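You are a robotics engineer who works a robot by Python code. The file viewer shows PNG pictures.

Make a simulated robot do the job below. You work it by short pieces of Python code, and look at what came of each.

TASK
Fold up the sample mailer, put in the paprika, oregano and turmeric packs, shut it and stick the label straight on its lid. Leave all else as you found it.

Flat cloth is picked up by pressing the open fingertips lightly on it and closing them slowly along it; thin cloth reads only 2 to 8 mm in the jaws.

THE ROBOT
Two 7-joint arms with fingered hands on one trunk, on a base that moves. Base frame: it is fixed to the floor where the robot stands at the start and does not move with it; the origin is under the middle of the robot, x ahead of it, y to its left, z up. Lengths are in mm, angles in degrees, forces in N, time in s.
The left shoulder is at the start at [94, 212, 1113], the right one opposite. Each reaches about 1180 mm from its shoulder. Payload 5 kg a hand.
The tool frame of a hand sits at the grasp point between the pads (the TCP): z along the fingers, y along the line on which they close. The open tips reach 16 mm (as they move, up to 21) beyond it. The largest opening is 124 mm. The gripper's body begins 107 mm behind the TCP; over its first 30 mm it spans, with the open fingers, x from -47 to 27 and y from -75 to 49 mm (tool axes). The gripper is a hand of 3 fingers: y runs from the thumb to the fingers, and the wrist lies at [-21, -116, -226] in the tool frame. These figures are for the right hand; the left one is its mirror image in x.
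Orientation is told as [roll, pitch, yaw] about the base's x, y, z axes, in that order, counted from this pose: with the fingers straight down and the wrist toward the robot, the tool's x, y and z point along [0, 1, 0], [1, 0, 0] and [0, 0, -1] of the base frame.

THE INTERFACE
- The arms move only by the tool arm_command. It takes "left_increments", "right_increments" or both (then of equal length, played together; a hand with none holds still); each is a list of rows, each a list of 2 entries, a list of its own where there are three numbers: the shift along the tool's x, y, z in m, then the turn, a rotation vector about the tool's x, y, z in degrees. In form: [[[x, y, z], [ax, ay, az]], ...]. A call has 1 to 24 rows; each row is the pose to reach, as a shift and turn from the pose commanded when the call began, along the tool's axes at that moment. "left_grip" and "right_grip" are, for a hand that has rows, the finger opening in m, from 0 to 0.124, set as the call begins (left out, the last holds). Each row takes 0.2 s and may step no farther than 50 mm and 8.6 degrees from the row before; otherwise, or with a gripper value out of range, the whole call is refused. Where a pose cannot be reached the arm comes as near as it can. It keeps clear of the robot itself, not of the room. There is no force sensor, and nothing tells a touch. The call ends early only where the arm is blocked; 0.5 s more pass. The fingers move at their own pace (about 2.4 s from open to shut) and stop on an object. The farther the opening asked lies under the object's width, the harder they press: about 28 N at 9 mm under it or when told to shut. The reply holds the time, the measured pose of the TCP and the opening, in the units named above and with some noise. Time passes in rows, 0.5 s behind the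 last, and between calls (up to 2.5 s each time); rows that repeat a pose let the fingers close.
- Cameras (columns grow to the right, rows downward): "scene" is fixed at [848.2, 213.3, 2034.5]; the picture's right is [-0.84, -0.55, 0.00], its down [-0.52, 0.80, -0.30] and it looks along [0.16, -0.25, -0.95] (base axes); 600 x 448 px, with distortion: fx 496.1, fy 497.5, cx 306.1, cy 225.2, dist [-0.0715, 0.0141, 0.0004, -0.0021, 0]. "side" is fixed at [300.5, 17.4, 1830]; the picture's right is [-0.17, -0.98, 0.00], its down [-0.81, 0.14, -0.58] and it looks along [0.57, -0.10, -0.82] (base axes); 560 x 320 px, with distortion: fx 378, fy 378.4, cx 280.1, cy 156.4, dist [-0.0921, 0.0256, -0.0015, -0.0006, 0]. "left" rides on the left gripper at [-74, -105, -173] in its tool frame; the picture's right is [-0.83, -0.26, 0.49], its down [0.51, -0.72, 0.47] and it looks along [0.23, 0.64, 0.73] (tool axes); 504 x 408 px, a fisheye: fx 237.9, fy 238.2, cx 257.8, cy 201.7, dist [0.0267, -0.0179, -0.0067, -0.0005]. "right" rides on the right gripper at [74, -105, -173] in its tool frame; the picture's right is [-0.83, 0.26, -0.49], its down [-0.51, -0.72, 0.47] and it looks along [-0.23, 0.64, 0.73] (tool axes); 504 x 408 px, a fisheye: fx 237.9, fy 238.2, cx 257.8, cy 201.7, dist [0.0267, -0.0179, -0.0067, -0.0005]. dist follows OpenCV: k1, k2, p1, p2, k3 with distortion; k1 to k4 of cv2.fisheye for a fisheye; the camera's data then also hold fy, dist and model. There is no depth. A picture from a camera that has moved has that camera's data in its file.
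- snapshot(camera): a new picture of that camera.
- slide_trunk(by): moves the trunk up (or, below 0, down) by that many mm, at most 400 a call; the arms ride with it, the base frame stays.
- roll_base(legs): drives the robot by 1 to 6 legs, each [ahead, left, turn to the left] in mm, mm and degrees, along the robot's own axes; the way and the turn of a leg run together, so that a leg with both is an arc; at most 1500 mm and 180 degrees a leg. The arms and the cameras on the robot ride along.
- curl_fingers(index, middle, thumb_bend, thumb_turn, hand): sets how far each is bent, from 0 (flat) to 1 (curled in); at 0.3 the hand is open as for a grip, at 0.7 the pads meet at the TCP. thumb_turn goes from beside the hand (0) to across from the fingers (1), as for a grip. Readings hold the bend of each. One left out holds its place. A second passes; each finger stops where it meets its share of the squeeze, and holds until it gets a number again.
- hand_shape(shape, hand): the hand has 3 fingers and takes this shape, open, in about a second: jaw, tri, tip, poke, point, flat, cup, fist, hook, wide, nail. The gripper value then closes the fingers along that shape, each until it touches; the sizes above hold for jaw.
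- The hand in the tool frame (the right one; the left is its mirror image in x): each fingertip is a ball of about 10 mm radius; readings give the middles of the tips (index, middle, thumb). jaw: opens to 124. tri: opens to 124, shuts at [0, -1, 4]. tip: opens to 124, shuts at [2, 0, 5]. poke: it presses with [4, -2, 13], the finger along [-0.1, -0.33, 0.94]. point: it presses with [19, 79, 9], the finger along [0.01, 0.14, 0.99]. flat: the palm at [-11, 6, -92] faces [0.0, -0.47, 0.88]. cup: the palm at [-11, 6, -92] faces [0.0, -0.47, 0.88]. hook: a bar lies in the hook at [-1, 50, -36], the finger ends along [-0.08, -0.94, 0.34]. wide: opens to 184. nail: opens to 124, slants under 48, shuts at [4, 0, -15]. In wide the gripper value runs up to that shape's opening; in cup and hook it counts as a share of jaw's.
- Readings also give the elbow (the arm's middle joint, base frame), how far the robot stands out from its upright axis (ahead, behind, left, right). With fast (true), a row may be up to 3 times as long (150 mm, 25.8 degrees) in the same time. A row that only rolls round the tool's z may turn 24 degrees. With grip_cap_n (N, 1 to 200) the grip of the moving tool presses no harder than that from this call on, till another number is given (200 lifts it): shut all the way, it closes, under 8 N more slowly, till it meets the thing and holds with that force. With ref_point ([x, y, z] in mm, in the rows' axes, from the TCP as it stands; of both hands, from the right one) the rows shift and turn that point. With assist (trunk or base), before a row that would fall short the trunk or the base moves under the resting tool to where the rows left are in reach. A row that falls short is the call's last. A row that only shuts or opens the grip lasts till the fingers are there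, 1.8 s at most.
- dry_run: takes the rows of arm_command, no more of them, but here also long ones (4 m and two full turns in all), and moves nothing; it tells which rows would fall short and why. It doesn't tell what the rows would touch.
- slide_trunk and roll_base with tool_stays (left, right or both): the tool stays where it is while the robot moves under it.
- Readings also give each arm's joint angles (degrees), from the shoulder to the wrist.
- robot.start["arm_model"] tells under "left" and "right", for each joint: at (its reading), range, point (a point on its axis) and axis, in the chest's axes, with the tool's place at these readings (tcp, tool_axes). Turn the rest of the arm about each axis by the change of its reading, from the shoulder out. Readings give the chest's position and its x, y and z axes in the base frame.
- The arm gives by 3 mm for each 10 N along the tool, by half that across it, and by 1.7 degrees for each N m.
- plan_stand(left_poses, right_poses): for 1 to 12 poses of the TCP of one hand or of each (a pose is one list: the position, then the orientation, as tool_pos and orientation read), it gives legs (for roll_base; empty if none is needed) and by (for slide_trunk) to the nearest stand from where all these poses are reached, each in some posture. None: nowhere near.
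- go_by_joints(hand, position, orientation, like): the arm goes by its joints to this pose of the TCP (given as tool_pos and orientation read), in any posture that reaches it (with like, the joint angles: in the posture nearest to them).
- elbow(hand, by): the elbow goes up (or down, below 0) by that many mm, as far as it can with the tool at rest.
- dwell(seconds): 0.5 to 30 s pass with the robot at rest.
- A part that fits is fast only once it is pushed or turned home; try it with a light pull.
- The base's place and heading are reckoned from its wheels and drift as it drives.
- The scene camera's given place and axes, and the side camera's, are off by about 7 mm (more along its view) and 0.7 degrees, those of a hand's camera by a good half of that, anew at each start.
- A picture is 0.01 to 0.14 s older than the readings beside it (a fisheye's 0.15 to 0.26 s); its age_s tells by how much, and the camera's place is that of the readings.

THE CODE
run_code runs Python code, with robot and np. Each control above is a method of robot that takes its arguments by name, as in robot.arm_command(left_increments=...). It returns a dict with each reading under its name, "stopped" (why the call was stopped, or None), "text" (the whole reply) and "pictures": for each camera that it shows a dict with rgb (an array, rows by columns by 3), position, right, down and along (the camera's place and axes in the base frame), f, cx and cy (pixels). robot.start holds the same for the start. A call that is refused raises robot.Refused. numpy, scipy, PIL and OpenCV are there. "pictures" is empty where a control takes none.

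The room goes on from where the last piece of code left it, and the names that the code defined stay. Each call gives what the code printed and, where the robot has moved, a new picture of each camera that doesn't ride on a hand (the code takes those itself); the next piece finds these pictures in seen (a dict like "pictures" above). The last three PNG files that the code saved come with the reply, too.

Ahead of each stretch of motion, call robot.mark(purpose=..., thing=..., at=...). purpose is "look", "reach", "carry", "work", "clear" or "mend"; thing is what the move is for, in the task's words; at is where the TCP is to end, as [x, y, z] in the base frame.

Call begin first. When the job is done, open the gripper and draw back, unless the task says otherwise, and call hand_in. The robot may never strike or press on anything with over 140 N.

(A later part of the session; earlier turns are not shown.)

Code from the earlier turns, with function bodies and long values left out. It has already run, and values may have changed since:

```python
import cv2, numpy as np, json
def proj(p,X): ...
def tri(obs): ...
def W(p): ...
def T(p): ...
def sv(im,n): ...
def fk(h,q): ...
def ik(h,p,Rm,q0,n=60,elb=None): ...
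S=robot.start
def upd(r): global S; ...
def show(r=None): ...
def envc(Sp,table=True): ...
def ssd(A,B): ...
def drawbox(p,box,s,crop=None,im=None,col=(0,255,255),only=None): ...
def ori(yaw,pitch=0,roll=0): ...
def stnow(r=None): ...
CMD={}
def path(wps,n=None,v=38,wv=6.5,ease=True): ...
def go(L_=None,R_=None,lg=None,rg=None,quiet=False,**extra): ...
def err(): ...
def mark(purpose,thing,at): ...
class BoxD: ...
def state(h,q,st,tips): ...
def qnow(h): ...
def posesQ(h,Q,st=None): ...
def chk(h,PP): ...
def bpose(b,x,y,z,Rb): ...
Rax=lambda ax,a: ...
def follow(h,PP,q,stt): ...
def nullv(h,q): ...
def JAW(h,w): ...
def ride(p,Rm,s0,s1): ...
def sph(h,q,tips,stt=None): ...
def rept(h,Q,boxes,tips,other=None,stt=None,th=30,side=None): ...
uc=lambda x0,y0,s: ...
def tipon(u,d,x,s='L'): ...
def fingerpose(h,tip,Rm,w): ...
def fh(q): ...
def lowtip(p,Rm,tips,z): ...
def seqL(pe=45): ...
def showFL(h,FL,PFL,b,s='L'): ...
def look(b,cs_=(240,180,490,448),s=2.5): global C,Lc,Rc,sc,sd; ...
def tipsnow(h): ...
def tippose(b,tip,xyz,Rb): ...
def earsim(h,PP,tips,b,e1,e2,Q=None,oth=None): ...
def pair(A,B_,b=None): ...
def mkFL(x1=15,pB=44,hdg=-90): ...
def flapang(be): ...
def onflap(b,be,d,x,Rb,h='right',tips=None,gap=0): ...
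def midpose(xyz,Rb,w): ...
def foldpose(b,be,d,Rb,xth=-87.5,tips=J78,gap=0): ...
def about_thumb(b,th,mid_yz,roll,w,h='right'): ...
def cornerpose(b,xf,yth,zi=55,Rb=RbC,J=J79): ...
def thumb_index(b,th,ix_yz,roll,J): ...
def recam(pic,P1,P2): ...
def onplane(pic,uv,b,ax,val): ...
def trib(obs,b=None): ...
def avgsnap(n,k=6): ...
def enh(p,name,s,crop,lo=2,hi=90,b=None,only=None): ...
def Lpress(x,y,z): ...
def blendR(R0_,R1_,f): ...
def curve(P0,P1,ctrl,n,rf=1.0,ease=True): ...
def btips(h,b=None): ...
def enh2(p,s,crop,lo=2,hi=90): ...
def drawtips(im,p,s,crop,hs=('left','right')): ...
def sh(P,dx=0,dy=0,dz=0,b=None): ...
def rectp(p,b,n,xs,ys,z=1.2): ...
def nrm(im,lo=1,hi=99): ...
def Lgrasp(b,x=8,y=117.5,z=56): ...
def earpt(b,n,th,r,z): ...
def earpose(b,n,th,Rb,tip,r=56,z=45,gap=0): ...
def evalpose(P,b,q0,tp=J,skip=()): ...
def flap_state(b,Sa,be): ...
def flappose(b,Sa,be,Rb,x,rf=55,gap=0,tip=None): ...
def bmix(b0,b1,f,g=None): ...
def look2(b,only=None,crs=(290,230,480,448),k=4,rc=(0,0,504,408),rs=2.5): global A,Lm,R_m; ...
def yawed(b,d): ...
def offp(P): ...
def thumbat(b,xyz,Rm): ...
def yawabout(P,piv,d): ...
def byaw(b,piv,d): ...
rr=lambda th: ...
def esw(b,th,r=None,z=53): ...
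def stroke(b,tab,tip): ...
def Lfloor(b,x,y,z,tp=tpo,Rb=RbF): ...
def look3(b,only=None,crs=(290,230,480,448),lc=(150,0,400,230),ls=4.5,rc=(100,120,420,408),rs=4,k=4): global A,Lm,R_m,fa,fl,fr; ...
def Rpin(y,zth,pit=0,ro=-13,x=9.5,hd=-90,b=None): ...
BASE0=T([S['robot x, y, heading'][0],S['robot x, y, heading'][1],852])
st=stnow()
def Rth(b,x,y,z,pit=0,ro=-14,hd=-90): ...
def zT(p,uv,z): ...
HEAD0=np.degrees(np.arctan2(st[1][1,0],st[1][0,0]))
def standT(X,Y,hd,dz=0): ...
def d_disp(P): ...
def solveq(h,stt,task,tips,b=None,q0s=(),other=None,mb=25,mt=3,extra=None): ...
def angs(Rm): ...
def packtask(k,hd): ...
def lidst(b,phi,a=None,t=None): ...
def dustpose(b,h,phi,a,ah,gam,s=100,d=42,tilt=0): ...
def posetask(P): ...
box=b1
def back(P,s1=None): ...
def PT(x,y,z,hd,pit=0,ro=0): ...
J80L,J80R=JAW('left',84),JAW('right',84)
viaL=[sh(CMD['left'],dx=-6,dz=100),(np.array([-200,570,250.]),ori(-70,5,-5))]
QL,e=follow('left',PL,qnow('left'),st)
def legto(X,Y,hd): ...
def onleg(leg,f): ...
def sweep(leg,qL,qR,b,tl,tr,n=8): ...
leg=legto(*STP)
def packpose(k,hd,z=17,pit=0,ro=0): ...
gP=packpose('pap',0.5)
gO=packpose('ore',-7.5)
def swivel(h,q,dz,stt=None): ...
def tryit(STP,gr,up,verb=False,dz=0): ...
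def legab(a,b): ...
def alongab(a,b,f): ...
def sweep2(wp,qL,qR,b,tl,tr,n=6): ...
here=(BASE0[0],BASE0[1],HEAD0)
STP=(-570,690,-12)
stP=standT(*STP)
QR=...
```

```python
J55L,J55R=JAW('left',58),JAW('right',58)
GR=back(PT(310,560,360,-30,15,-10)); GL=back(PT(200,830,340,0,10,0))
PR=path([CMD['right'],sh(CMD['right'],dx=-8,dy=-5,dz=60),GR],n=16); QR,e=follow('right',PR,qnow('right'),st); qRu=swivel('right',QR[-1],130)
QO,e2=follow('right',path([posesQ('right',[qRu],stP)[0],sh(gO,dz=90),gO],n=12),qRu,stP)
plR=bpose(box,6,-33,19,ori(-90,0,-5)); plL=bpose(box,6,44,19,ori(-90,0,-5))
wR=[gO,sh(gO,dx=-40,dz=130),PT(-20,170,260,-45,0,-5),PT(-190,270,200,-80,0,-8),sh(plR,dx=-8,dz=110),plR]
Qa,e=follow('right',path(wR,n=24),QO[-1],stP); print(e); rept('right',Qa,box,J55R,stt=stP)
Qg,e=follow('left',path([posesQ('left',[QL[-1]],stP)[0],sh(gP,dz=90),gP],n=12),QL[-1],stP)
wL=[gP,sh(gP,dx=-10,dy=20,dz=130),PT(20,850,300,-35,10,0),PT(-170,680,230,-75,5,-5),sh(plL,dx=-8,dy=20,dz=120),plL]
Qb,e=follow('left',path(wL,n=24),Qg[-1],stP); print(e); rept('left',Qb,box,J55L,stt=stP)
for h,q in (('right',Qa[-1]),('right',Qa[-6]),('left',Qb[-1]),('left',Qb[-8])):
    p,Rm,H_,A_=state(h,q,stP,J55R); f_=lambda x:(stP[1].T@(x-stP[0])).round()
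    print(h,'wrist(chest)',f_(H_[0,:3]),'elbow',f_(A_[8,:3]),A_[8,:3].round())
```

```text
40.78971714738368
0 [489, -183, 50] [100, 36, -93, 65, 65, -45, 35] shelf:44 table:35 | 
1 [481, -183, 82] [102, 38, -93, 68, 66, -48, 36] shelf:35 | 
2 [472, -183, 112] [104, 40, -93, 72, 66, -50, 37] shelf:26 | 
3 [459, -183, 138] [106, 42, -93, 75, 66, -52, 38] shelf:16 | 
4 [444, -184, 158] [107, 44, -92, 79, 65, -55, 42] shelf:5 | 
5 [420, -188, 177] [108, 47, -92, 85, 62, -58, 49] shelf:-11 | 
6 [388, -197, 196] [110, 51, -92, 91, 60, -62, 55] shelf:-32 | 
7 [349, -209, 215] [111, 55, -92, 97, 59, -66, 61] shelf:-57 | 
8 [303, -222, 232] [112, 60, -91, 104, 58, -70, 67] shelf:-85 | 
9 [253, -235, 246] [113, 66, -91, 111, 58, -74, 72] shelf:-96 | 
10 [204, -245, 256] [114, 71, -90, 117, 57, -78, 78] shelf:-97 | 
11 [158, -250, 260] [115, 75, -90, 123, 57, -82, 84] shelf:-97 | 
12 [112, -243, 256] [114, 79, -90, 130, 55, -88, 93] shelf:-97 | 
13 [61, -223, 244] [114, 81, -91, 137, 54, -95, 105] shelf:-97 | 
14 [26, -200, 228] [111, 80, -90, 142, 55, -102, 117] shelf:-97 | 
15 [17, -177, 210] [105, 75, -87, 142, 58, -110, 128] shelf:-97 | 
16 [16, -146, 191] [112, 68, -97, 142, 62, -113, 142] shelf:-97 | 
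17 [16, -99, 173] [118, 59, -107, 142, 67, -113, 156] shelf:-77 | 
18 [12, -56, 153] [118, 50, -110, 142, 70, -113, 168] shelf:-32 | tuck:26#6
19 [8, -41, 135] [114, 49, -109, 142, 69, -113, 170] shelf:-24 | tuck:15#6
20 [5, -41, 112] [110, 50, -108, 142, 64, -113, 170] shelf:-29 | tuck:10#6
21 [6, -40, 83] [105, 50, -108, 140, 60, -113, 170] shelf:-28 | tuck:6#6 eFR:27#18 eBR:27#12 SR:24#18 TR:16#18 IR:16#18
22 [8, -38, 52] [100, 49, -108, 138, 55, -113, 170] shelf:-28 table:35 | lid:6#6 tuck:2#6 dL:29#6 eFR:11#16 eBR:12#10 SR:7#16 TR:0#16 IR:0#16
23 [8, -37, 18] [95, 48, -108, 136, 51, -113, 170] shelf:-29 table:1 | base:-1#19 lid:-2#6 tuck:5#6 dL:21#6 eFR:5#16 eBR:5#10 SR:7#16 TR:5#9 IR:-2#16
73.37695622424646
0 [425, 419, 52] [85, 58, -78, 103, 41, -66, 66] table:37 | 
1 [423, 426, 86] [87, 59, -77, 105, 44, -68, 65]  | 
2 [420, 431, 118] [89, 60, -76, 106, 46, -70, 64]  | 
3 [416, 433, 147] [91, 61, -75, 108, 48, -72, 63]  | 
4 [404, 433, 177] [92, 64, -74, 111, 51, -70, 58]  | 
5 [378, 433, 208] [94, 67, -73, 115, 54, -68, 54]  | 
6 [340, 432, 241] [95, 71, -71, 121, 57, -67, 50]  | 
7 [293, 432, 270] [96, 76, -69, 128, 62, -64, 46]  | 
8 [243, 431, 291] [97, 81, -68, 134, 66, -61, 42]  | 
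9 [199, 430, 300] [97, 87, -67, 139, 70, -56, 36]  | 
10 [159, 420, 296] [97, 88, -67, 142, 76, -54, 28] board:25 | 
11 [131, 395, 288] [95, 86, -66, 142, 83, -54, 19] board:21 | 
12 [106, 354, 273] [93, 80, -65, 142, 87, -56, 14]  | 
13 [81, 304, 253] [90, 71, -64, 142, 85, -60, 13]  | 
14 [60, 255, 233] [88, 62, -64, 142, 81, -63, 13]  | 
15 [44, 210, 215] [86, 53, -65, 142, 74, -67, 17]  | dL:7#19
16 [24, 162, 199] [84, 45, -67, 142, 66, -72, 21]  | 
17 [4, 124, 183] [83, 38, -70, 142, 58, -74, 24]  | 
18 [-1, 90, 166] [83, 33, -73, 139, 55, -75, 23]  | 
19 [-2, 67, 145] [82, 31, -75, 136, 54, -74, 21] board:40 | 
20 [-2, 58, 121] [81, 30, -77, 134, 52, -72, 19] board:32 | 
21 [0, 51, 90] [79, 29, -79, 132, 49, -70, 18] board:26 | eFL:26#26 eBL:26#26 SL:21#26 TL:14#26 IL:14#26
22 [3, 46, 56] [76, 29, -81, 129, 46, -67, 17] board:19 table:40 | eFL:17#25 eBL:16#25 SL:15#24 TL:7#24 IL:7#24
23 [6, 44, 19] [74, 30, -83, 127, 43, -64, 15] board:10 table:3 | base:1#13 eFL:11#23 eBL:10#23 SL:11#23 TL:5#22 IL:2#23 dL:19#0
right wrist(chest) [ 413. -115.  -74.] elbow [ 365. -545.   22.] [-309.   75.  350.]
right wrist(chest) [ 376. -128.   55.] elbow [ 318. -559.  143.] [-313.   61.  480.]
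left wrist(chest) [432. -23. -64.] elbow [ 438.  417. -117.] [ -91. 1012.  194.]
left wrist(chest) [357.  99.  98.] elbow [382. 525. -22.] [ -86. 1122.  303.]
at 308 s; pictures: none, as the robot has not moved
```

```python
gT=packpose('tur',-75.5)
PL=path([CMD['left']]+viaL+[GL],n=16); QL,e=follow('left',PL,qnow('left'),st)
def mins(h,Q,stt,tp,b=None,skip=()):
    bd=BoxD(b or box); m=[]
    for q in Q:
        Sp=sph(h,q,tp,stt); e=envc(Sp); D=bd.d(Sp); m.append([e['shelf'],e['board'],e['wall'],D.min(),(d_disp(Sp[:,:3])-Sp[:,3]).min()])
    Q=np.array(Q); return dict(zip(['shelf','board','wall','box','disp'],np.min(m,0).round().astype(int).tolist())),'qmin',Q.min(0).round().astype(int).tolist(),'qmax',Q.max(0).round().astype(int).tolist()
for U in (0,60,120):
    q=swivel('left',QL[-1],U) if U else QL[-1]
    Qg,e=follow('left',path([posesQ('left',[q],stP)[0],sh(gP,dz=90),gP],n=12),q,stP)
    wL=[gP,PT(245,825,150,-5),PT(150,720,325,-35,8,0),PT(-90,520,350,-75,10,-5),PT(-190,470,290,-88,5,-8),sh(plL,dx=-10,dz=120),plL]
    Qb,e2=follow('left',path(wL,n=30),Qg[-1],stP)
    wT=[plL,sh(plL,dx=-10,dz=120),PT(-190,480,290,-88,5,-8),PT(-80,540,350,-80,10,-5),PT(150,600,335,-76,5,0),sh(gT,dz=130),gT]
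    Qc,e3=follow('left',path(wT,n=30),Qb[-1],stP)
    print('U',U,round(max(e,e2,e3))); print('  ',mins('left',Qg,stP,J80L)); print('  ',mins('left',Qb[:-3],stP,J55L),Qb[-1].round()); print('  ',mins('left',Qb[-3:],stP,J55L)); print('  ',mins('left',Qc[3:],stP,J80L),Qc[-1].round())
```

```text
U 0 0
   ({'shelf': 747, 'board': 68, 'wall': 136, 'box': 262, 'disp': 330}, 'qmin', [83, 56, -79, 101, 38, -83, 64], 'qmax', [101, 63, -69, 118, 50, -64, 68])
   ({'shelf': 317, 'board': 24, 'wall': 142, 'box': 24, 'disp': 343}, 'qmin', [85, 29, -90, 102, 41, -70, 27], 'qmax', [107, 61, -68, 139, 72, -62, 66]) [ 85.  30. -94. 127.  43. -57.  24.]
   ({'shelf': 323, 'board': 9, 'wall': 411, 'box': 1, 'disp': 406}, 'qmin', [85, 30, -94, 127, 43, -61, 24], 'qmax', [89, 30, -92, 130, 48, -57, 26])
   ({'shelf': 314, 'board': 21, 'wall': 144, 'box': 34, 'disp': 47}, 'qmin', [87, 29, -89, 74, 53, -69, -30], 'qmax', [106, 48, -68, 140, 95, -52, 33]) [ 87.  32. -76.  74.  89. -52. -30.]
U 60 0
   ({'shelf': 747, 'board': 68, 'wall': 136, 'box': 262, 'disp': 330}, 'qmin', [99, 56, -100, 101, 42, -76, 70], 'qmax', [119, 64, -90, 118, 54, -58, 76])
   ({'shelf': 317, 'board': 47, 'wall': 142, 'box': 24, 'disp': 343}, 'qmin', [101, 28, -103, 102, 44, -62, 36], 'qmax', [122, 62, -86, 139, 74, -52, 73]) [  98.   28. -107.  127.   42.  -49.   35.]
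   ({'shelf': 323, 'board': 9, 'wall': 383, 'box': 1, 'disp': 406}, 'qmin', [98, 28, -107, 127, 42, -51, 35], 'qmax', [103, 28, -105, 130, 47, -49, 36])
   ({'shelf': 314, 'board': 33, 'wall': 144, 'box': 34, 'disp': 47}, 'qmin', [97, 28, -102, 74, 53, -56, -31], 'qmax', [123, 50, -87, 140, 104, -43, 39]) [ 97.  33. -93.  74. 100. -43. -31.]
U 120 0
   ({'shelf': 747, 'board': 68, 'wall': 136, 'box': 262, 'disp': 330}, 'qmin', [112, 54, -118, 101, 44, -70, 75], 'qmax', [135, 63, -110, 118, 57, -52, 84])
   ({'shelf': 317, 'board': 58, 'wall': 142, 'box': 24, 'disp': 343}, 'qmin', [115, 24, -118, 102, 46, -55, 40], 'qmax', [137, 60, -102, 139, 75, -43, 81]) [ 108.   24. -118.  127.   38.  -42.   47.]
   ({'shelf': 323, 'board': 23, 'wall': 372, 'box': 1, 'disp': 406}, 'qmin', [108, 24, -118, 127, 38, -43, 47], 'qmax', [114, 24, -116, 130, 44, -42, 47])
   ({'shelf': 314, 'board': 43, 'wall': 144, 'box': 34, 'disp': 47}, 'qmin', [105, 24, -113, 74, 50, -47, -35], 'qmax', [139, 49, -103, 140, 114, -36, 47]) [ 105.   32. -107.   74.  112.  -36.  -35.]
at 308 s; pictures: none, as the robot has not moved
```

```python
PR=path([CMD['right'],sh(CMD['right'],dx=-8,dy=-5,dz=60),GR],n=16)
print(chk('left',PL),chk('right',PR))
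QR,e=follow('right',PR,qnow('right'),st)
print(min(ssd(sph('left',a,J80L),sph('right',b,J80R)) for a,b in zip(QL,QR)), mins('right',QR[2:],st,J80R), mins('left',QL[1:],st,J80L))
mark('clear','sample mailer',PL[-1][0])
r=go(PL,PR,rg=84)
mark('reach','oregano pack',ride(*GR,st,stP)[0])
r=upd(robot.elbow(hand='right',by=130)); show(); err()
r=upd(robot.elbow(hand='left',by=90)); show(); err()
st=stnow(); print(st[0])
print(sweep2([here,(-760,890,-28),STP],qnow('left'),qnow('right'),box,J80L,J80R))
A=avgsnap('scene',6); Lm=avgsnap('left',4); R_m=avgsnap('right',4)
sv(drawbox(A,box,5,(230,210,450,448),im=enh2(A,5,(230,210,450,448),2,90)),'a.png'); sv(enh2(Lm,2.5,(0,0,504,408),1,97),'b.png'); sv(enh2(R_m,2.5,(0,0,504,408),1,97),'c.png')
```

```text
(37, np.float64(5.7)) (22, np.float64(2.6))
85.81055111158324 ({'shelf': 99, 'board': 176, 'wall': 475, 'box': 38, 'disp': 424}, 'qmin', [89, 7, -63, 62, 21, -95, 77], 'qmax', [99, 15, -62, 87, 26, -87, 93]) ({'shelf': 370, 'board': 86, 'wall': 519, 'box': 25, 'disp': 399}, 'qmin', [88, 52, -77, 95, 51, -84, 3], 'qmax', [103, 63, -68, 121, 76, -53, 64])
t 312.4 stopped: None base [-22.6, -51.3, -0.2]
left T [-133.1  615.6  339.5] [  0.3 -10.2 -36.4] w 89.0 wide q [102  63 -68 119  50 -85  64] elb [-172. 1147.  429.]
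right T [-206.1  334.8  361.4] [ 10.3 -14.8 -68.9] w 82.1 jaw q [ 99  15 -63  88  26 -95  77] elb [-723.  367.  374.]
  left meas-cmd [-0.8 -0.4 -0.5] [ 0.1 -0.3 -0.1] tips [[-8, 54, 5], [16, 53, 5], [1, -56, 4]]
  right meas-cmd [-2.9  1.6  1.4] [-0.  0.  0.] tips [[9, 51, 4], [-15, 51, 5], [0, -53, 5]]
t 314.0 stopped: None base [-22.6, -51.3, -0.2]
left T [-133.   615.3  339.2] [  0.3 -10.2 -36.4] w 89.0 wide q [102  63 -68 119  50 -85  64] elb [-175. 1148.  430.]
right T [-206.6  336.9  360.7] [ 10.3 -14.8 -68.9] w 82.1 jaw q [118  20 -88  88  44 -84  93] elb [-749.  348.  506.]
  left meas-cmd [-0.7 -0.7 -0.8] [ 0.1 -0.3 -0.1] tips [[-8, 54, 5], [16, 53, 5], [1, -56, 4]]
  right meas-cmd [-3.4  3.7  0.7] [-0.  0.  0.] tips [[9, 51, 4], [-15, 51, 5], [0, -53, 5]]
t 315.9 stopped: None base [-22.5, -51.3, -0.2]
left T [-133.1  615.2  338.6] [  0.3 -10.1 -36.4] w 89.0 wide q [125  64 -97 119  55 -75  72] elb [-180. 1161.  515.]
right T [-206.5  335.1  360.1] [ 10.3 -14.7 -68.9] w 82.1 jaw q [117  20 -89  88  44 -83  93] elb [-750.  349.  512.]
  left meas-cmd [-0.8 -0.8 -1.4] [ 0.2 -0.3 -0.1] tips [[-8, 54, 5], [16, 53, 5], [1, -56, 4]]
  right meas-cmd [-3.3  1.9  0.1] [0.  0.1 0. ] tips [[9, 51, 4], [-15, 51, 5], [0, -53, 5]]
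[-815.26092637  931.65609479  463.4       ]
{'left': [468, 58, 192, 70, 316], 'right': [59, 70, 88, 38, 334]}
at 316 s; pictures: scene, side, a.png, b.png, c.png
```

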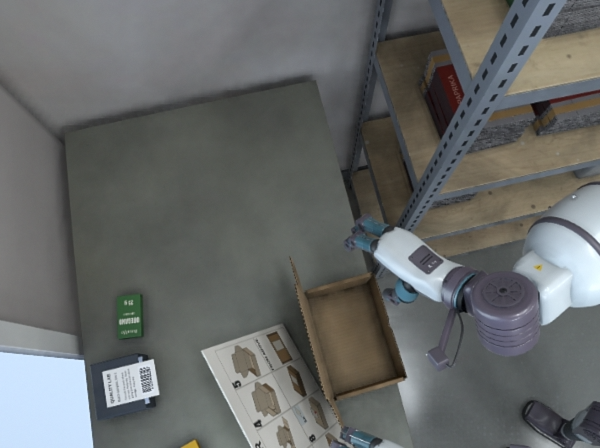

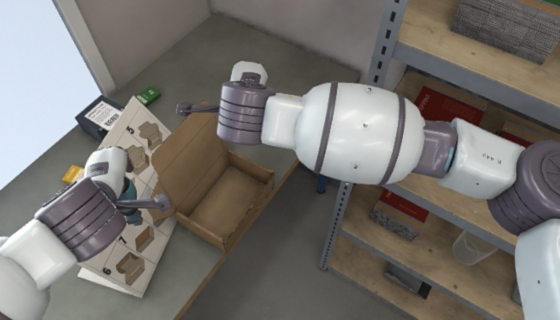

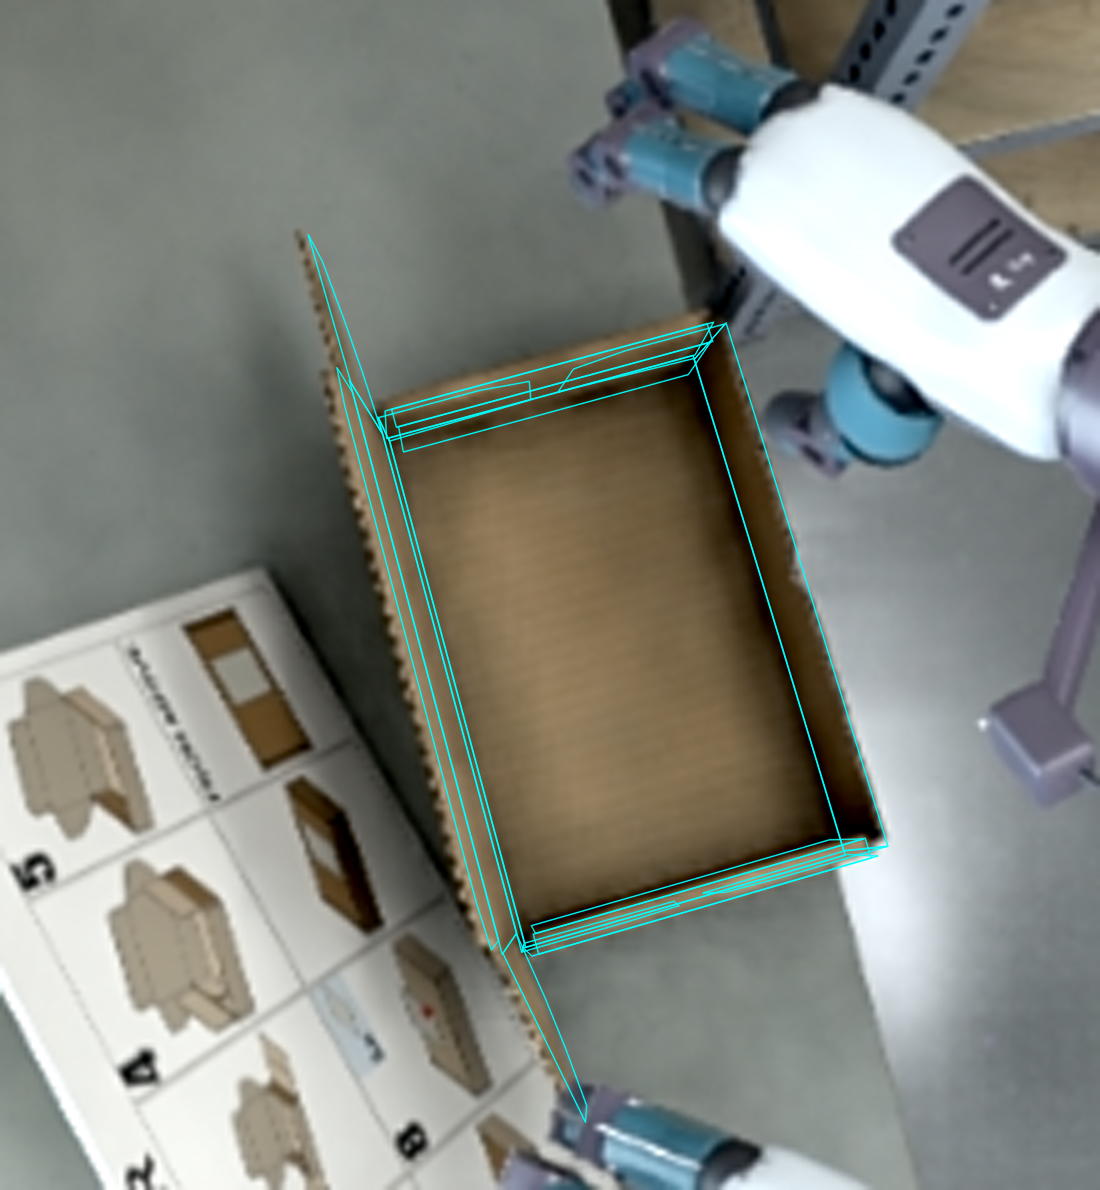

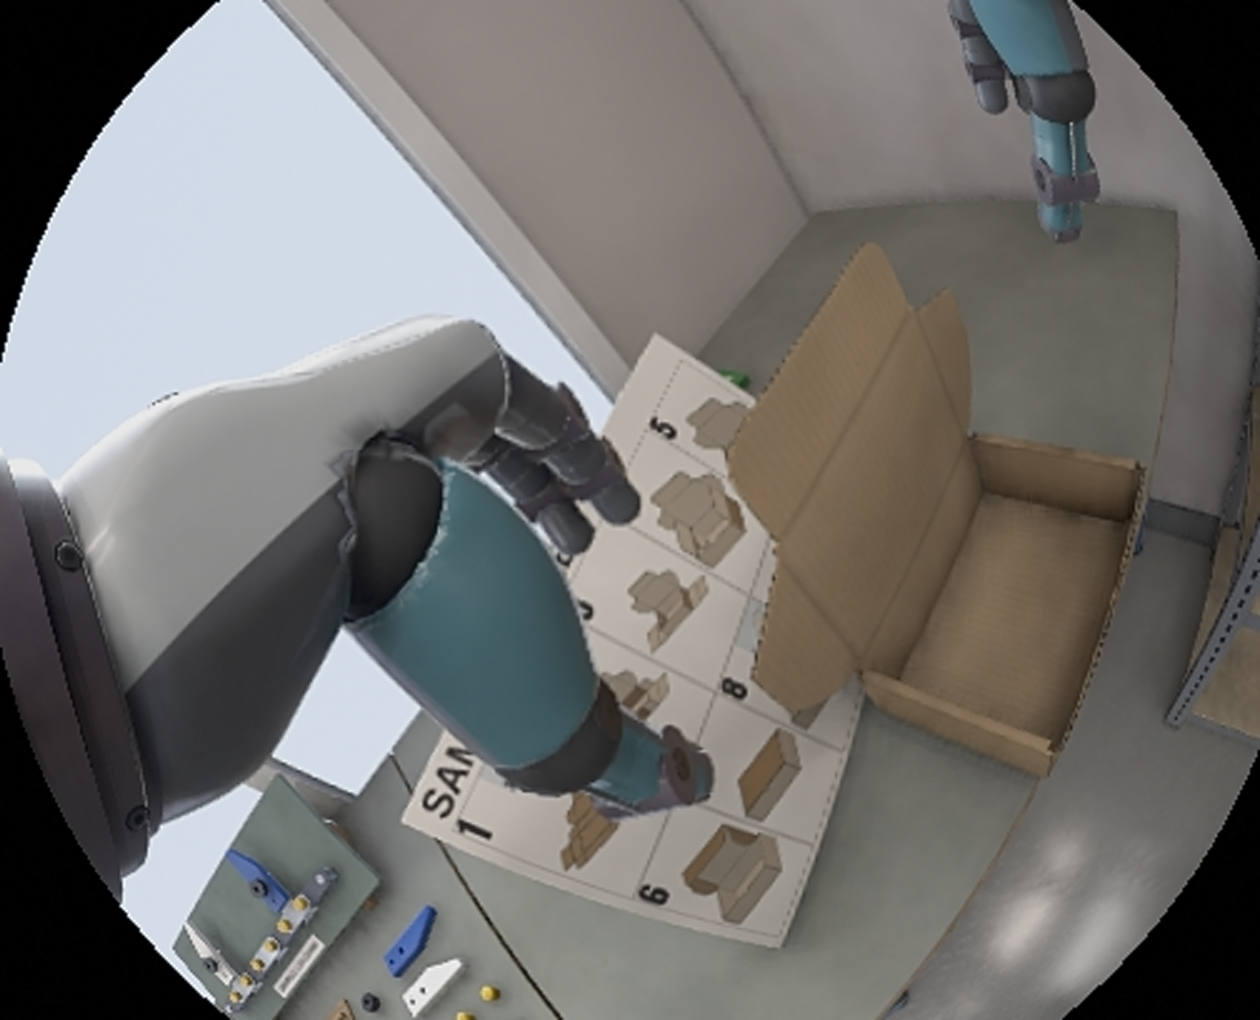

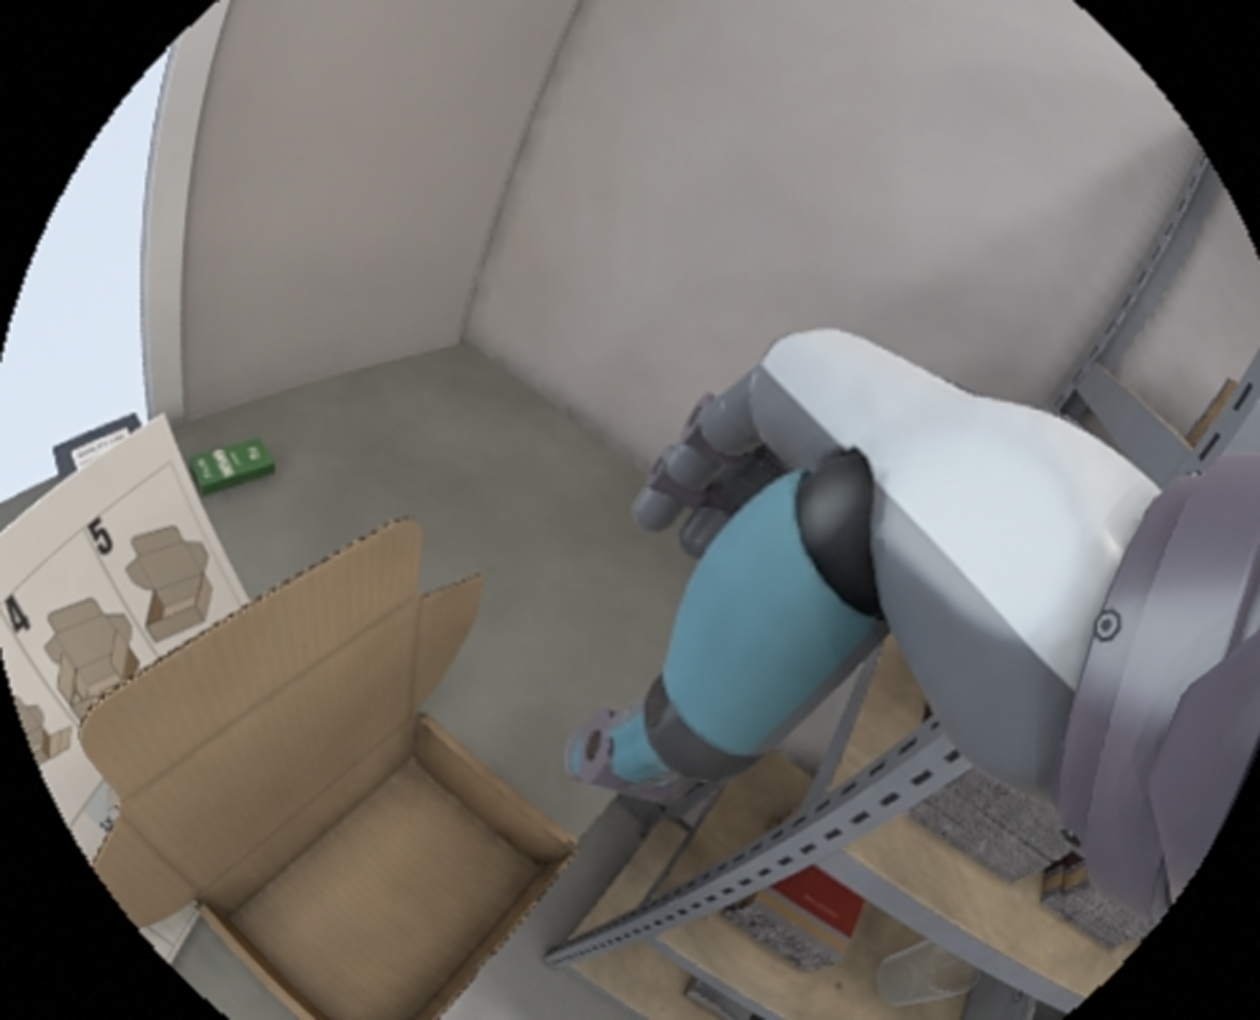

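```python
A0,L0,R0_=A,Lm,R_m
via=(-760,890,-28); legs=[np.round(legab(here,via),1).tolist(),np.round(legab(via,STP),1).tolist()]; print(legs)
def drive(legs):
    global st,BASE0,HEAD0,here
    s0=stnow(); cm0=dict(CMD); b0=np.array(S['robot x, y, heading'])
    r=upd(robot.roll_base(legs=legs)); b1=np.array(S['robot x, y, heading'])
    M=Rax('z',b1[2]-b0[2]); p0=T([b0[0],b0[1],852]); p1=T([b1[0],b1[1],852])
    for h in CMD: CMD[h]=(p1+M@(cm0[h][0]-p0),M@cm0[h][1])
    restand(); show(); err(); print(r['stopped'],here); return r
def restand():
    global st,BASE0,HEAD0,here
    st=stnow(); b=S['robot x, y, heading']; BASE0=T([b[0],b[1],852]); HEAD0=np.degrees(np.arctan2(st[1][1,0],st[1][0,0])); here=(BASE0[0],BASE0[1],HEAD0)
mark('reach','paprika pack',(200,830,340))
r=drive(legs)
A=avgsnap('scene',6); Lm=avgsnap('left',6); R_m=avgsnap('right',6)
sv(enh2(Lm,2.5,(0,0,504,408),1,97),'b.png'); sv(enh2(R_m,2.5,(0,0,504,408),1,97),'c.png')
```

```text
[[102.5, -6.7, 20.2], [247.7, -123.4, 16.0]]
t 319.6 stopped: None base [358.1, -34.6, 36.0]
left T [199.9 829.1 338.8] [  0.1 -10.2  -0.1] w 89.0 wide q [125  64 -97 119  55 -75  72] elb [-160. 1239.  517.]
right T [306.7 558.5 360.6] [ 10.2 -14.9 -32.8] w 82.1 jaw q [117  20 -89  88  44 -83  93] elb [-140.  252.  510.]
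  left meas-cmd [-0.8  3.4 -1.2] [ 0.1 -0.2 -0. ] tips [[-8, 54, 5], [16, 53, 5], [1, -56, 4]]
  right meas-cmd [-3.8  2.9  0.6] [-0.2 -0.  -0.1] tips [[9, 51, 4], [-15, 51, 5], [0, -53, 5]]
None (np.float64(-569.301815048839), np.float64(686.1559409103637), np.float64(-12.009178723929844))
at 320 s; pictures: scene, side, b.png, c.png
```

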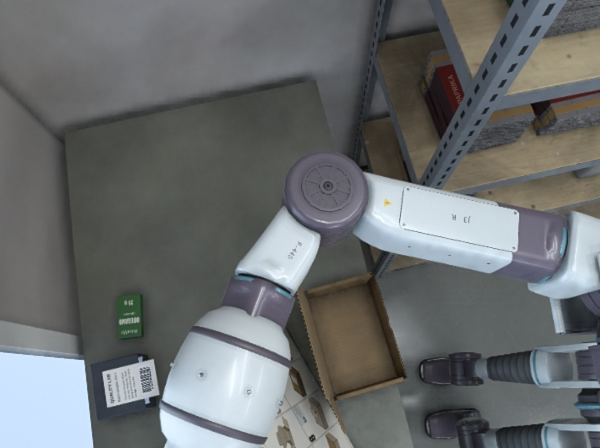

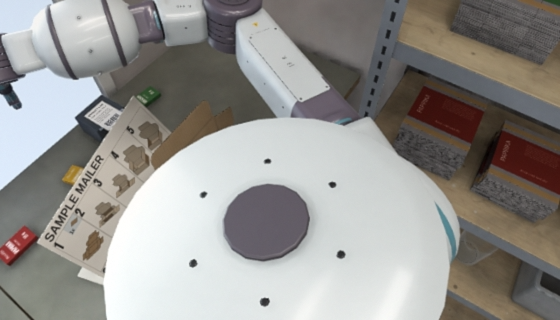

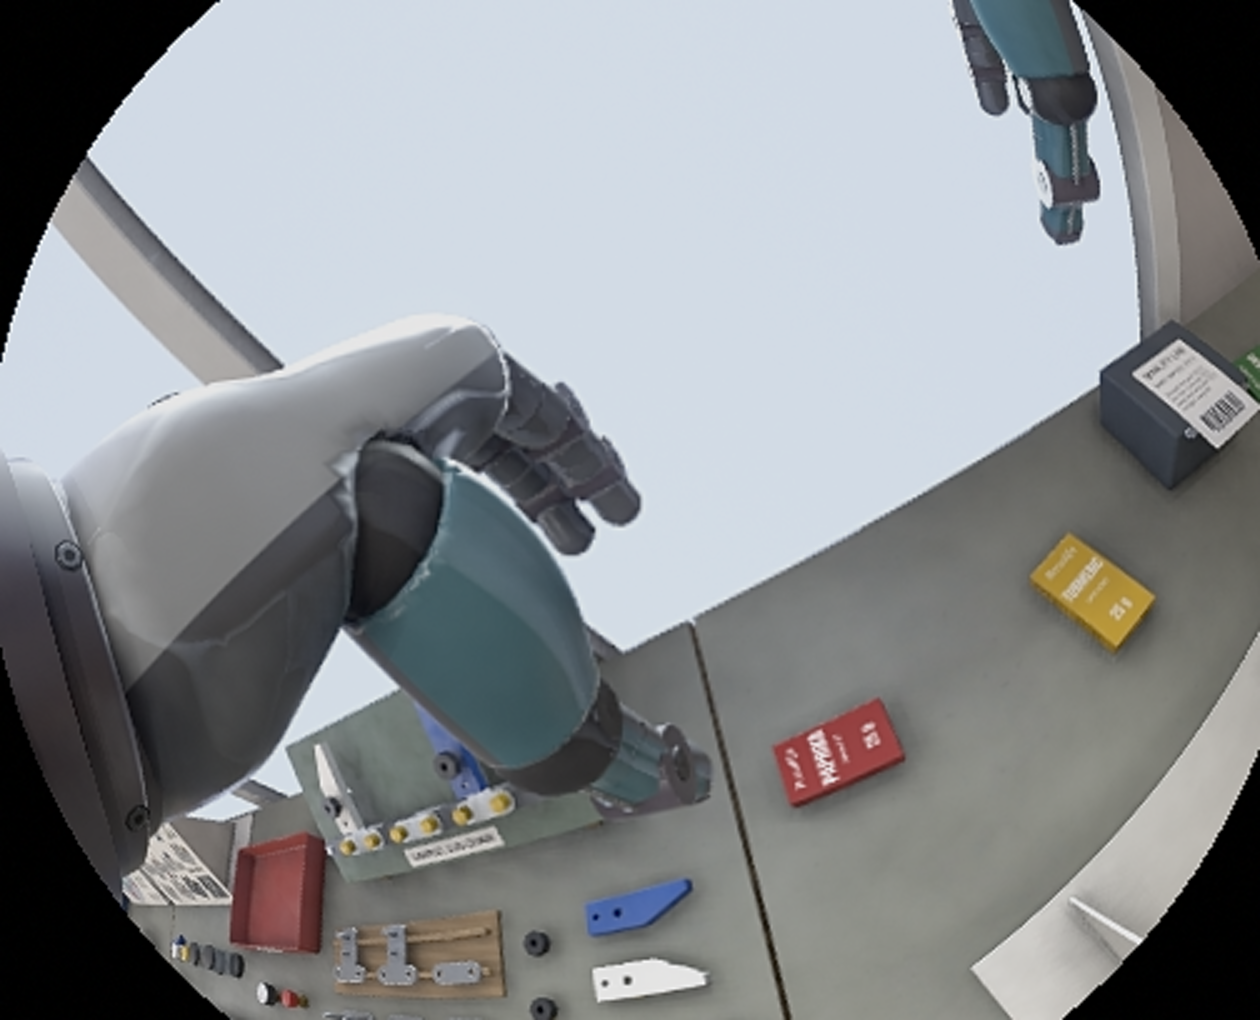

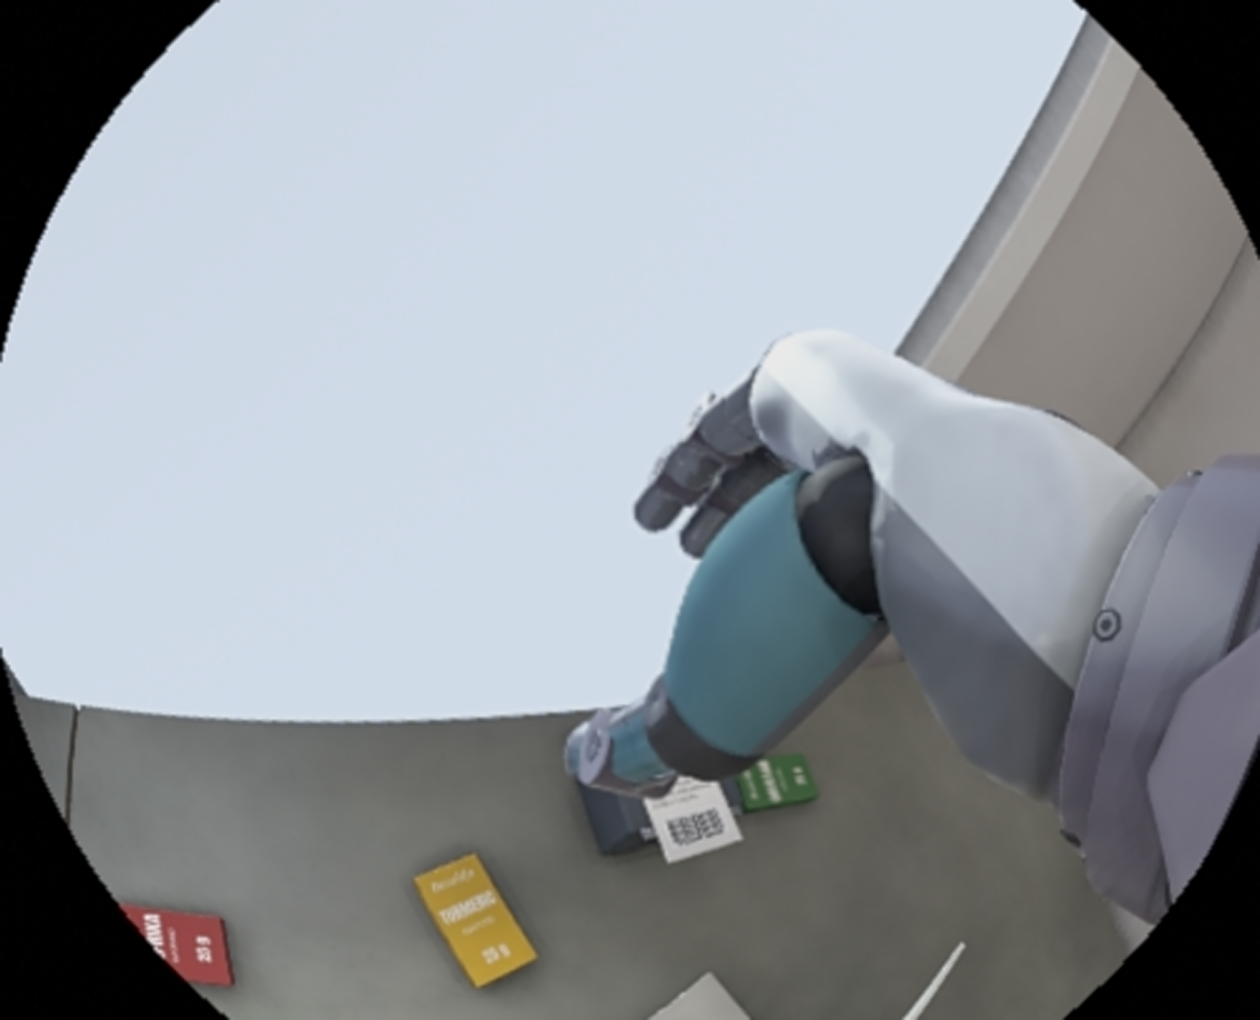

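```python
sv(enh2(Lm,6,(295,120,504,335),1,97),'a.png'); sv(enh2(R_m,5,(40,290,340,408),1,97),'b.png')
```

```text
at 320 s; pictures: a.png, b.png
```

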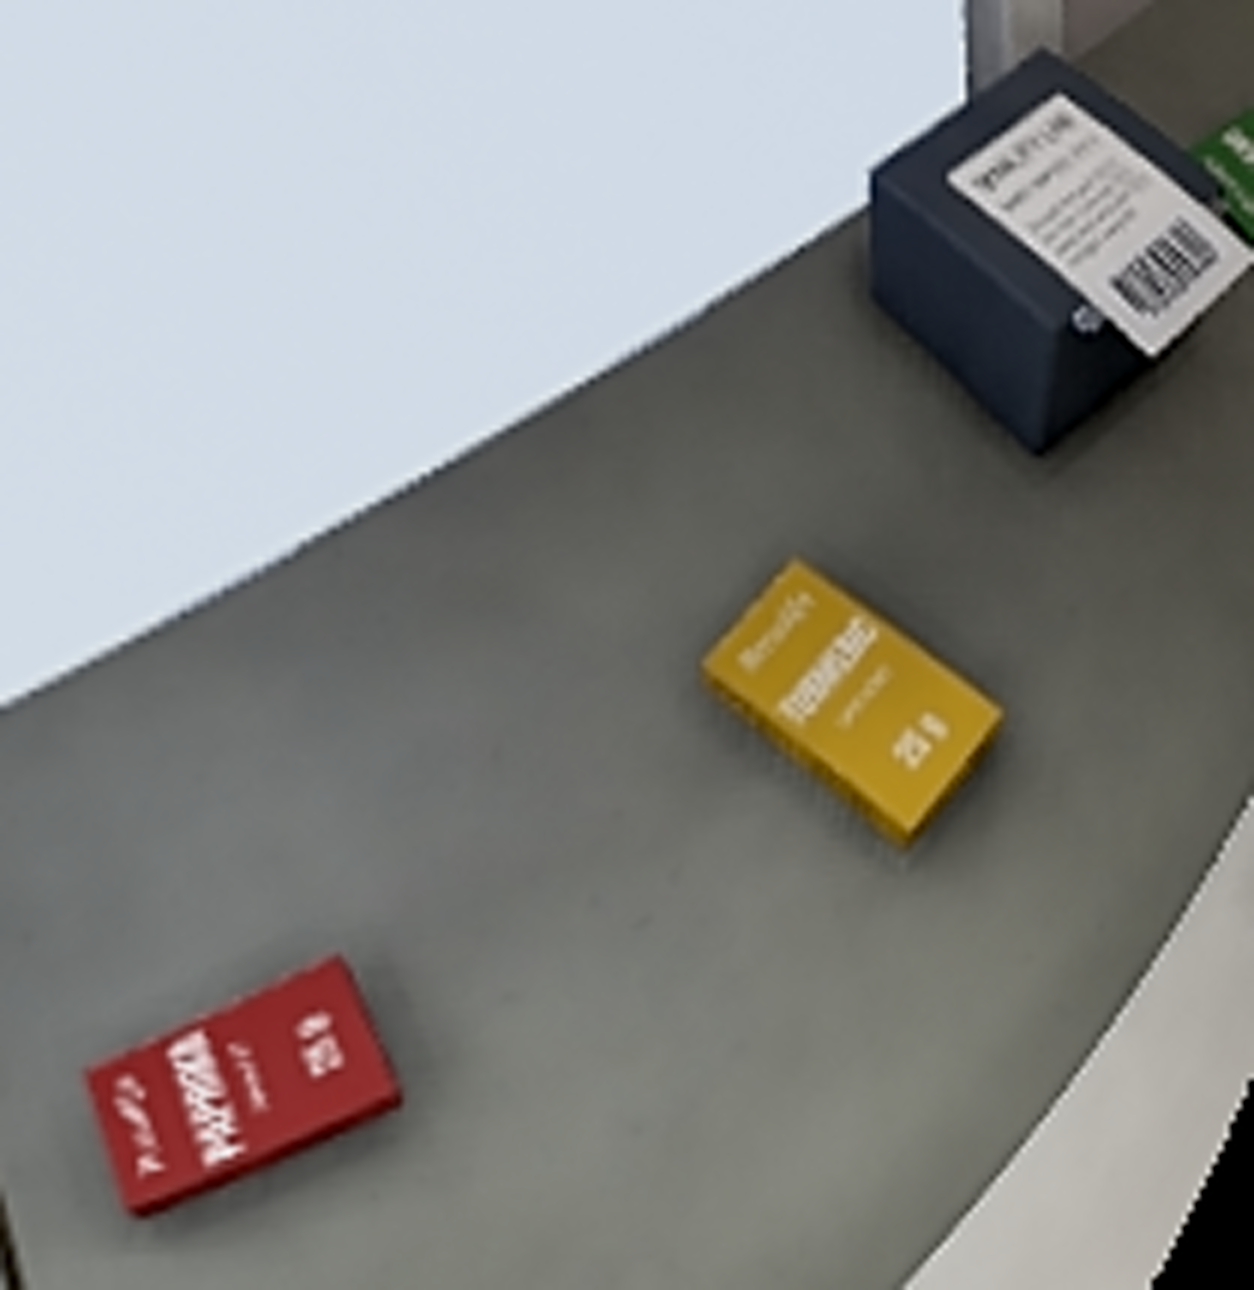

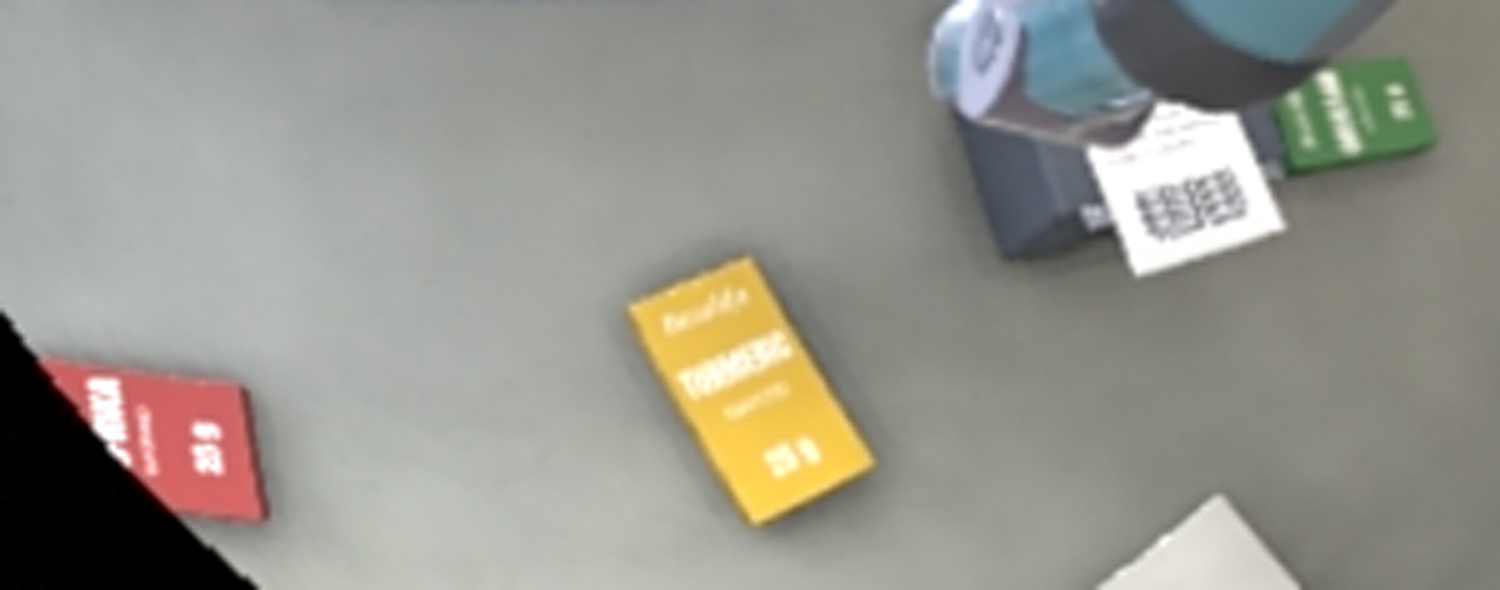

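```python
gl=uc(295,120,6); gr=uc(40,290,5)
for nm,l_,r_ in (('tur BR',(797,556),(750,255)),('tur BL',(700,661),(628,307)),('tur FL',(912,832),(755,525)),('tur FR',(1003,710),(875,462)),('pap BR',(338,954),(240,385)),('pap FR',(401,1092),(262,520)),('lab FL',(1152,358),(1136,277)),('disp botFL',(1040,455),(1003,260))):
    X,res=tri([(Lm,gl(*l_)),(R_m,gr(*r_))]); print(nm,T(X).round(1),np.round(res,1).tolist())
for z in (20,22):
    print('papL',[zT(Lm,gl(*uv),z)[0].round(1).tolist() for uv in [(338,954),(401,1092),(132,1208),(82,1068)]])
    print('turL',[zT(Lm,gl(*uv),z)[0].round(1).tolist() for uv in [(797,556),(700,661),(912,832),(1003,710)]])
    print('turR',[zT(R_m,gr(*uv),z)[0].round(1).tolist() for uv in [(750,255),(628,307),(755,525),(875,462)]])
    print('oreR',[zT(R_m,gr(*uv),z)[0].round(1).tolist() for uv in [(1408,56),(1437,138),(1292,166)]])
print('labL',[zT(Lm,gl(*uv),72)[0].round(1).tolist() for uv in [(1060,92),(945,177),(1152,358)]],'labR',[zT(R_m,gr(*uv),72)[0].round(1).tolist() for uv in [(1136,277),(1287,230)]])
print('board',zT(R_m,gr(1220,493),265),zT(Lm,np.array([970,968])/2.5,265))
```

```text
tur BR [309.4 564.8  26.3] [[-0.8, 0.1], [0.9, 0.4]]
tur BL [294.3 619.5  30.1] [[-0.6, 0.0], [0.7, 0.3]]
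tur FL [199.6 594.   27. ] [[-0.9, 0.0], [1.0, 0.3]]
tur FR [214.4 540.6  25.7] [[-0.7, 0.1], [0.8, 0.2]]
pap BR [271.6 778.9  25.5] [[-0.6, -0.1], [0.6, 0.3]]
pap FR [216.8 780.   26.6] [[-1.0, -0.1], [1.0, 0.6]]
lab FL [254.2 433.4  84.5] [[-0.6, 0.2], [0.8, 0.2]]
disp botFL [287.5 452.8  14.5] [[-1.0, 0.2], [1.2, 0.3]]
papL [[273.3, 778.1, 20.0], [217.7, 778.6, 20.0], [221.8, 876.0, 20.0], [278.4, 876.8, 20.0]]
turL [[311.6, 560.5, 20.0], [298.6, 615.4, 20.0], [200.6, 590.0, 20.0], [215.3, 536.5, 20.0]]
turR [[311.9, 565.0, 20.0], [297.1, 619.5, 20.0], [200.7, 594.4, 20.0], [215.6, 540.5, 20.0]]
oreR [[332.3, 182.8, 20.0], [280.4, 192.4, 20.0], [293.1, 291.9, 20.0]]
papL [[272.4, 778.0, 22.0], [217.1, 778.5, 22.0], [221.2, 875.4, 22.0], [277.5, 876.3, 22.0]]
turL [[310.6, 561.3, 22.0], [297.6, 616.0, 22.0], [200.0, 590.7, 22.0], [214.7, 537.4, 22.0]]
turR [[311.5, 565.5, 22.0], [296.7, 619.7, 22.0], [200.6, 594.7, 22.0], [215.5, 541.0, 22.0]]
oreR [[331.7, 184.8, 22.0], [280.1, 194.3, 22.0], [292.7, 293.5, 22.0]]
labL [[375.1, 341.9, 72.0], [376.2, 420.3, 72.0], [259.4, 421.7, 72.0]] labR [[256.8, 427.9, 72.0], [255.4, 349.4, 72.0]]
board [[175.49502686 536.58795595 265.        ]] [[ 54.81603141 773.06063984 265.        ]]
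at 320 s; pictures: none, as the robot has not moved
```

```python
PK={'pap':dict(c=(247.5,828),yaw=88.8),'ore':dict(c=(313,237.5),yaw=82.2),'tur':dict(c=(256.3,578),yaw=14.6)}
gP=packpose('pap',-1.2); gO=packpose('ore',-7.8)
PL=path([CMD['left'],sh(gP,dz=80)],n=13); PR=path([CMD['right'],PT(312,360,270,-17,7,-3),sh(gO,dz=80)],n=13)
print(chk('left',PL),chk('right',PR))
QL,e=follow('left',PL+[gP],qnow('left'),st); QR,e2=follow('right',PR+[gO],qnow('right'),st); print(e,e2)
print(mins('left',QL,st,J80L)); print(mins('right',QR,st,J80R)); rept('right',QR,box,J80R,th=50)
```

```text
(24, np.float64(1.0)) (38, np.float64(3.3))
0.28938219980618357 0.12222824501701525
({'shelf': 741, 'board': 69, 'wall': 136, 'box': 258, 'disp': 328}, 'qmin', [103, 55, -107, 100, 42, -74, 72], 'qmax', [124, 64, -97, 118, 54, -54, 78])
({'shelf': 35, 'board': 87, 'wall': 52, 'box': 43, 'disp': 72}, 'qmin', [97, 22, -94, 62, 45, -80, 35], 'qmax', [116, 38, -89, 88, 66, -42, 89])
0 [487, 107, 354] [116, 22, -89, 88, 45, -80, 89]  | 
1 [487, 80, 346] [116, 25, -89, 88, 47, -78, 86]  | 
2 [487, 50, 335] [115, 27, -89, 87, 48, -75, 82]  | 
3 [487, 19, 321] [115, 30, -90, 87, 50, -72, 77]  | 
4 [487, -14, 303] [114, 32, -90, 86, 52, -69, 72]  | 
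5 [487, -46, 282] [113, 34, -90, 84, 54, -65, 66]  | 
6 [487, -75, 259] [111, 36, -91, 82, 56, -62, 60]  | 
7 [487, -102, 232] [110, 37, -91, 80, 58, -59, 55] shelf:40 | 
8 [487, -125, 204] [108, 38, -92, 77, 60, -57, 51] shelf:37 | 
9 [487, -145, 175] [107, 38, -92, 75, 62, -54, 46] shelf:35 | 
10 [487, -160, 148] [105, 38, -92, 72, 63, -52, 42] shelf:35 | 
11 [487, -173, 122] [104, 38, -93, 70, 65, -50, 39] shelf:36 | 
12 [487, -184, 97] [102, 37, -93, 67, 66, -48, 35] shelf:38 | 
13 [487, -184, 17] [97, 35, -94, 62, 64, -42, 36] table:2 | tuck:46#37 dR:43#37
at 320 s; pictures: none, as the robot has not moved
```

```python
mark('reach','paprika pack',gP[0])
r=go(PL,PR)
Lm=avgsnap('left',6); R_m=avgsnap('right',6)
def packpoly(k,z=20):
    c=np.array([*PK[k]['c'],z]); M=Rax('z',PK[k]['yaw']); return [c+M@np.array([a*50,b*28,0]) for a,b in ((1,1),(1,-1),(-1,-1),(-1,1))]
def drawpoly(im,p,pg,s,crop,col=(0,255,255)):
    pg=np.array(pg,float)
    for a,b in zip(pg,np.roll(pg,-1,0)):
        uv=proj(p,W(a+(b-a)*np.linspace(0,1,12)[:,None]))
        if abs(uv).max()<2000: cv2.polylines(im,[(((uv-[crop[0],crop[1]]+.5)*s)*16).astype(np.int32)],False,col,1,cv2.LINE_AA,4)
    return im
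for p,nm in ((Lm,'b.png'),(R_m,'c.png')):
    im=enh2(p,2.5,(0,0,504,408),1,97)
    for k in PK: drawpoly(im,p,packpoly(k),2.5,(0,0))
    sv(im,nm)
```

```text
t 322.6 stopped: None base [358.2, -34.6, 36.0]
left T [248.  831.2  98.4] [ 0.2 -0.3 -1.1] w 89.0 wide q [ 108   58 -104  104   48  -59   73] elb [-118. 1202.  436.]
right T [309.9 242.4  98.9] [ 0.   0.1 -7.8] w 82.1 jaw q [102  38 -92  68  66 -49  36] elb [-229.  131.  400.]
  left meas-cmd [0.5 3.2 1.4] [ 0.2 -0.3  0.1] tips [[-8, 54, 5], [16, 53, 5], [1, -56, 4]]
  right meas-cmd [-3.1  4.9  1.9] [0.  0.1 0. ] tips [[9, 51, 4], [-15, 51, 5], [0, -53, 5]]
at 323 s; pictures: scene, side, b.png, c.png
```

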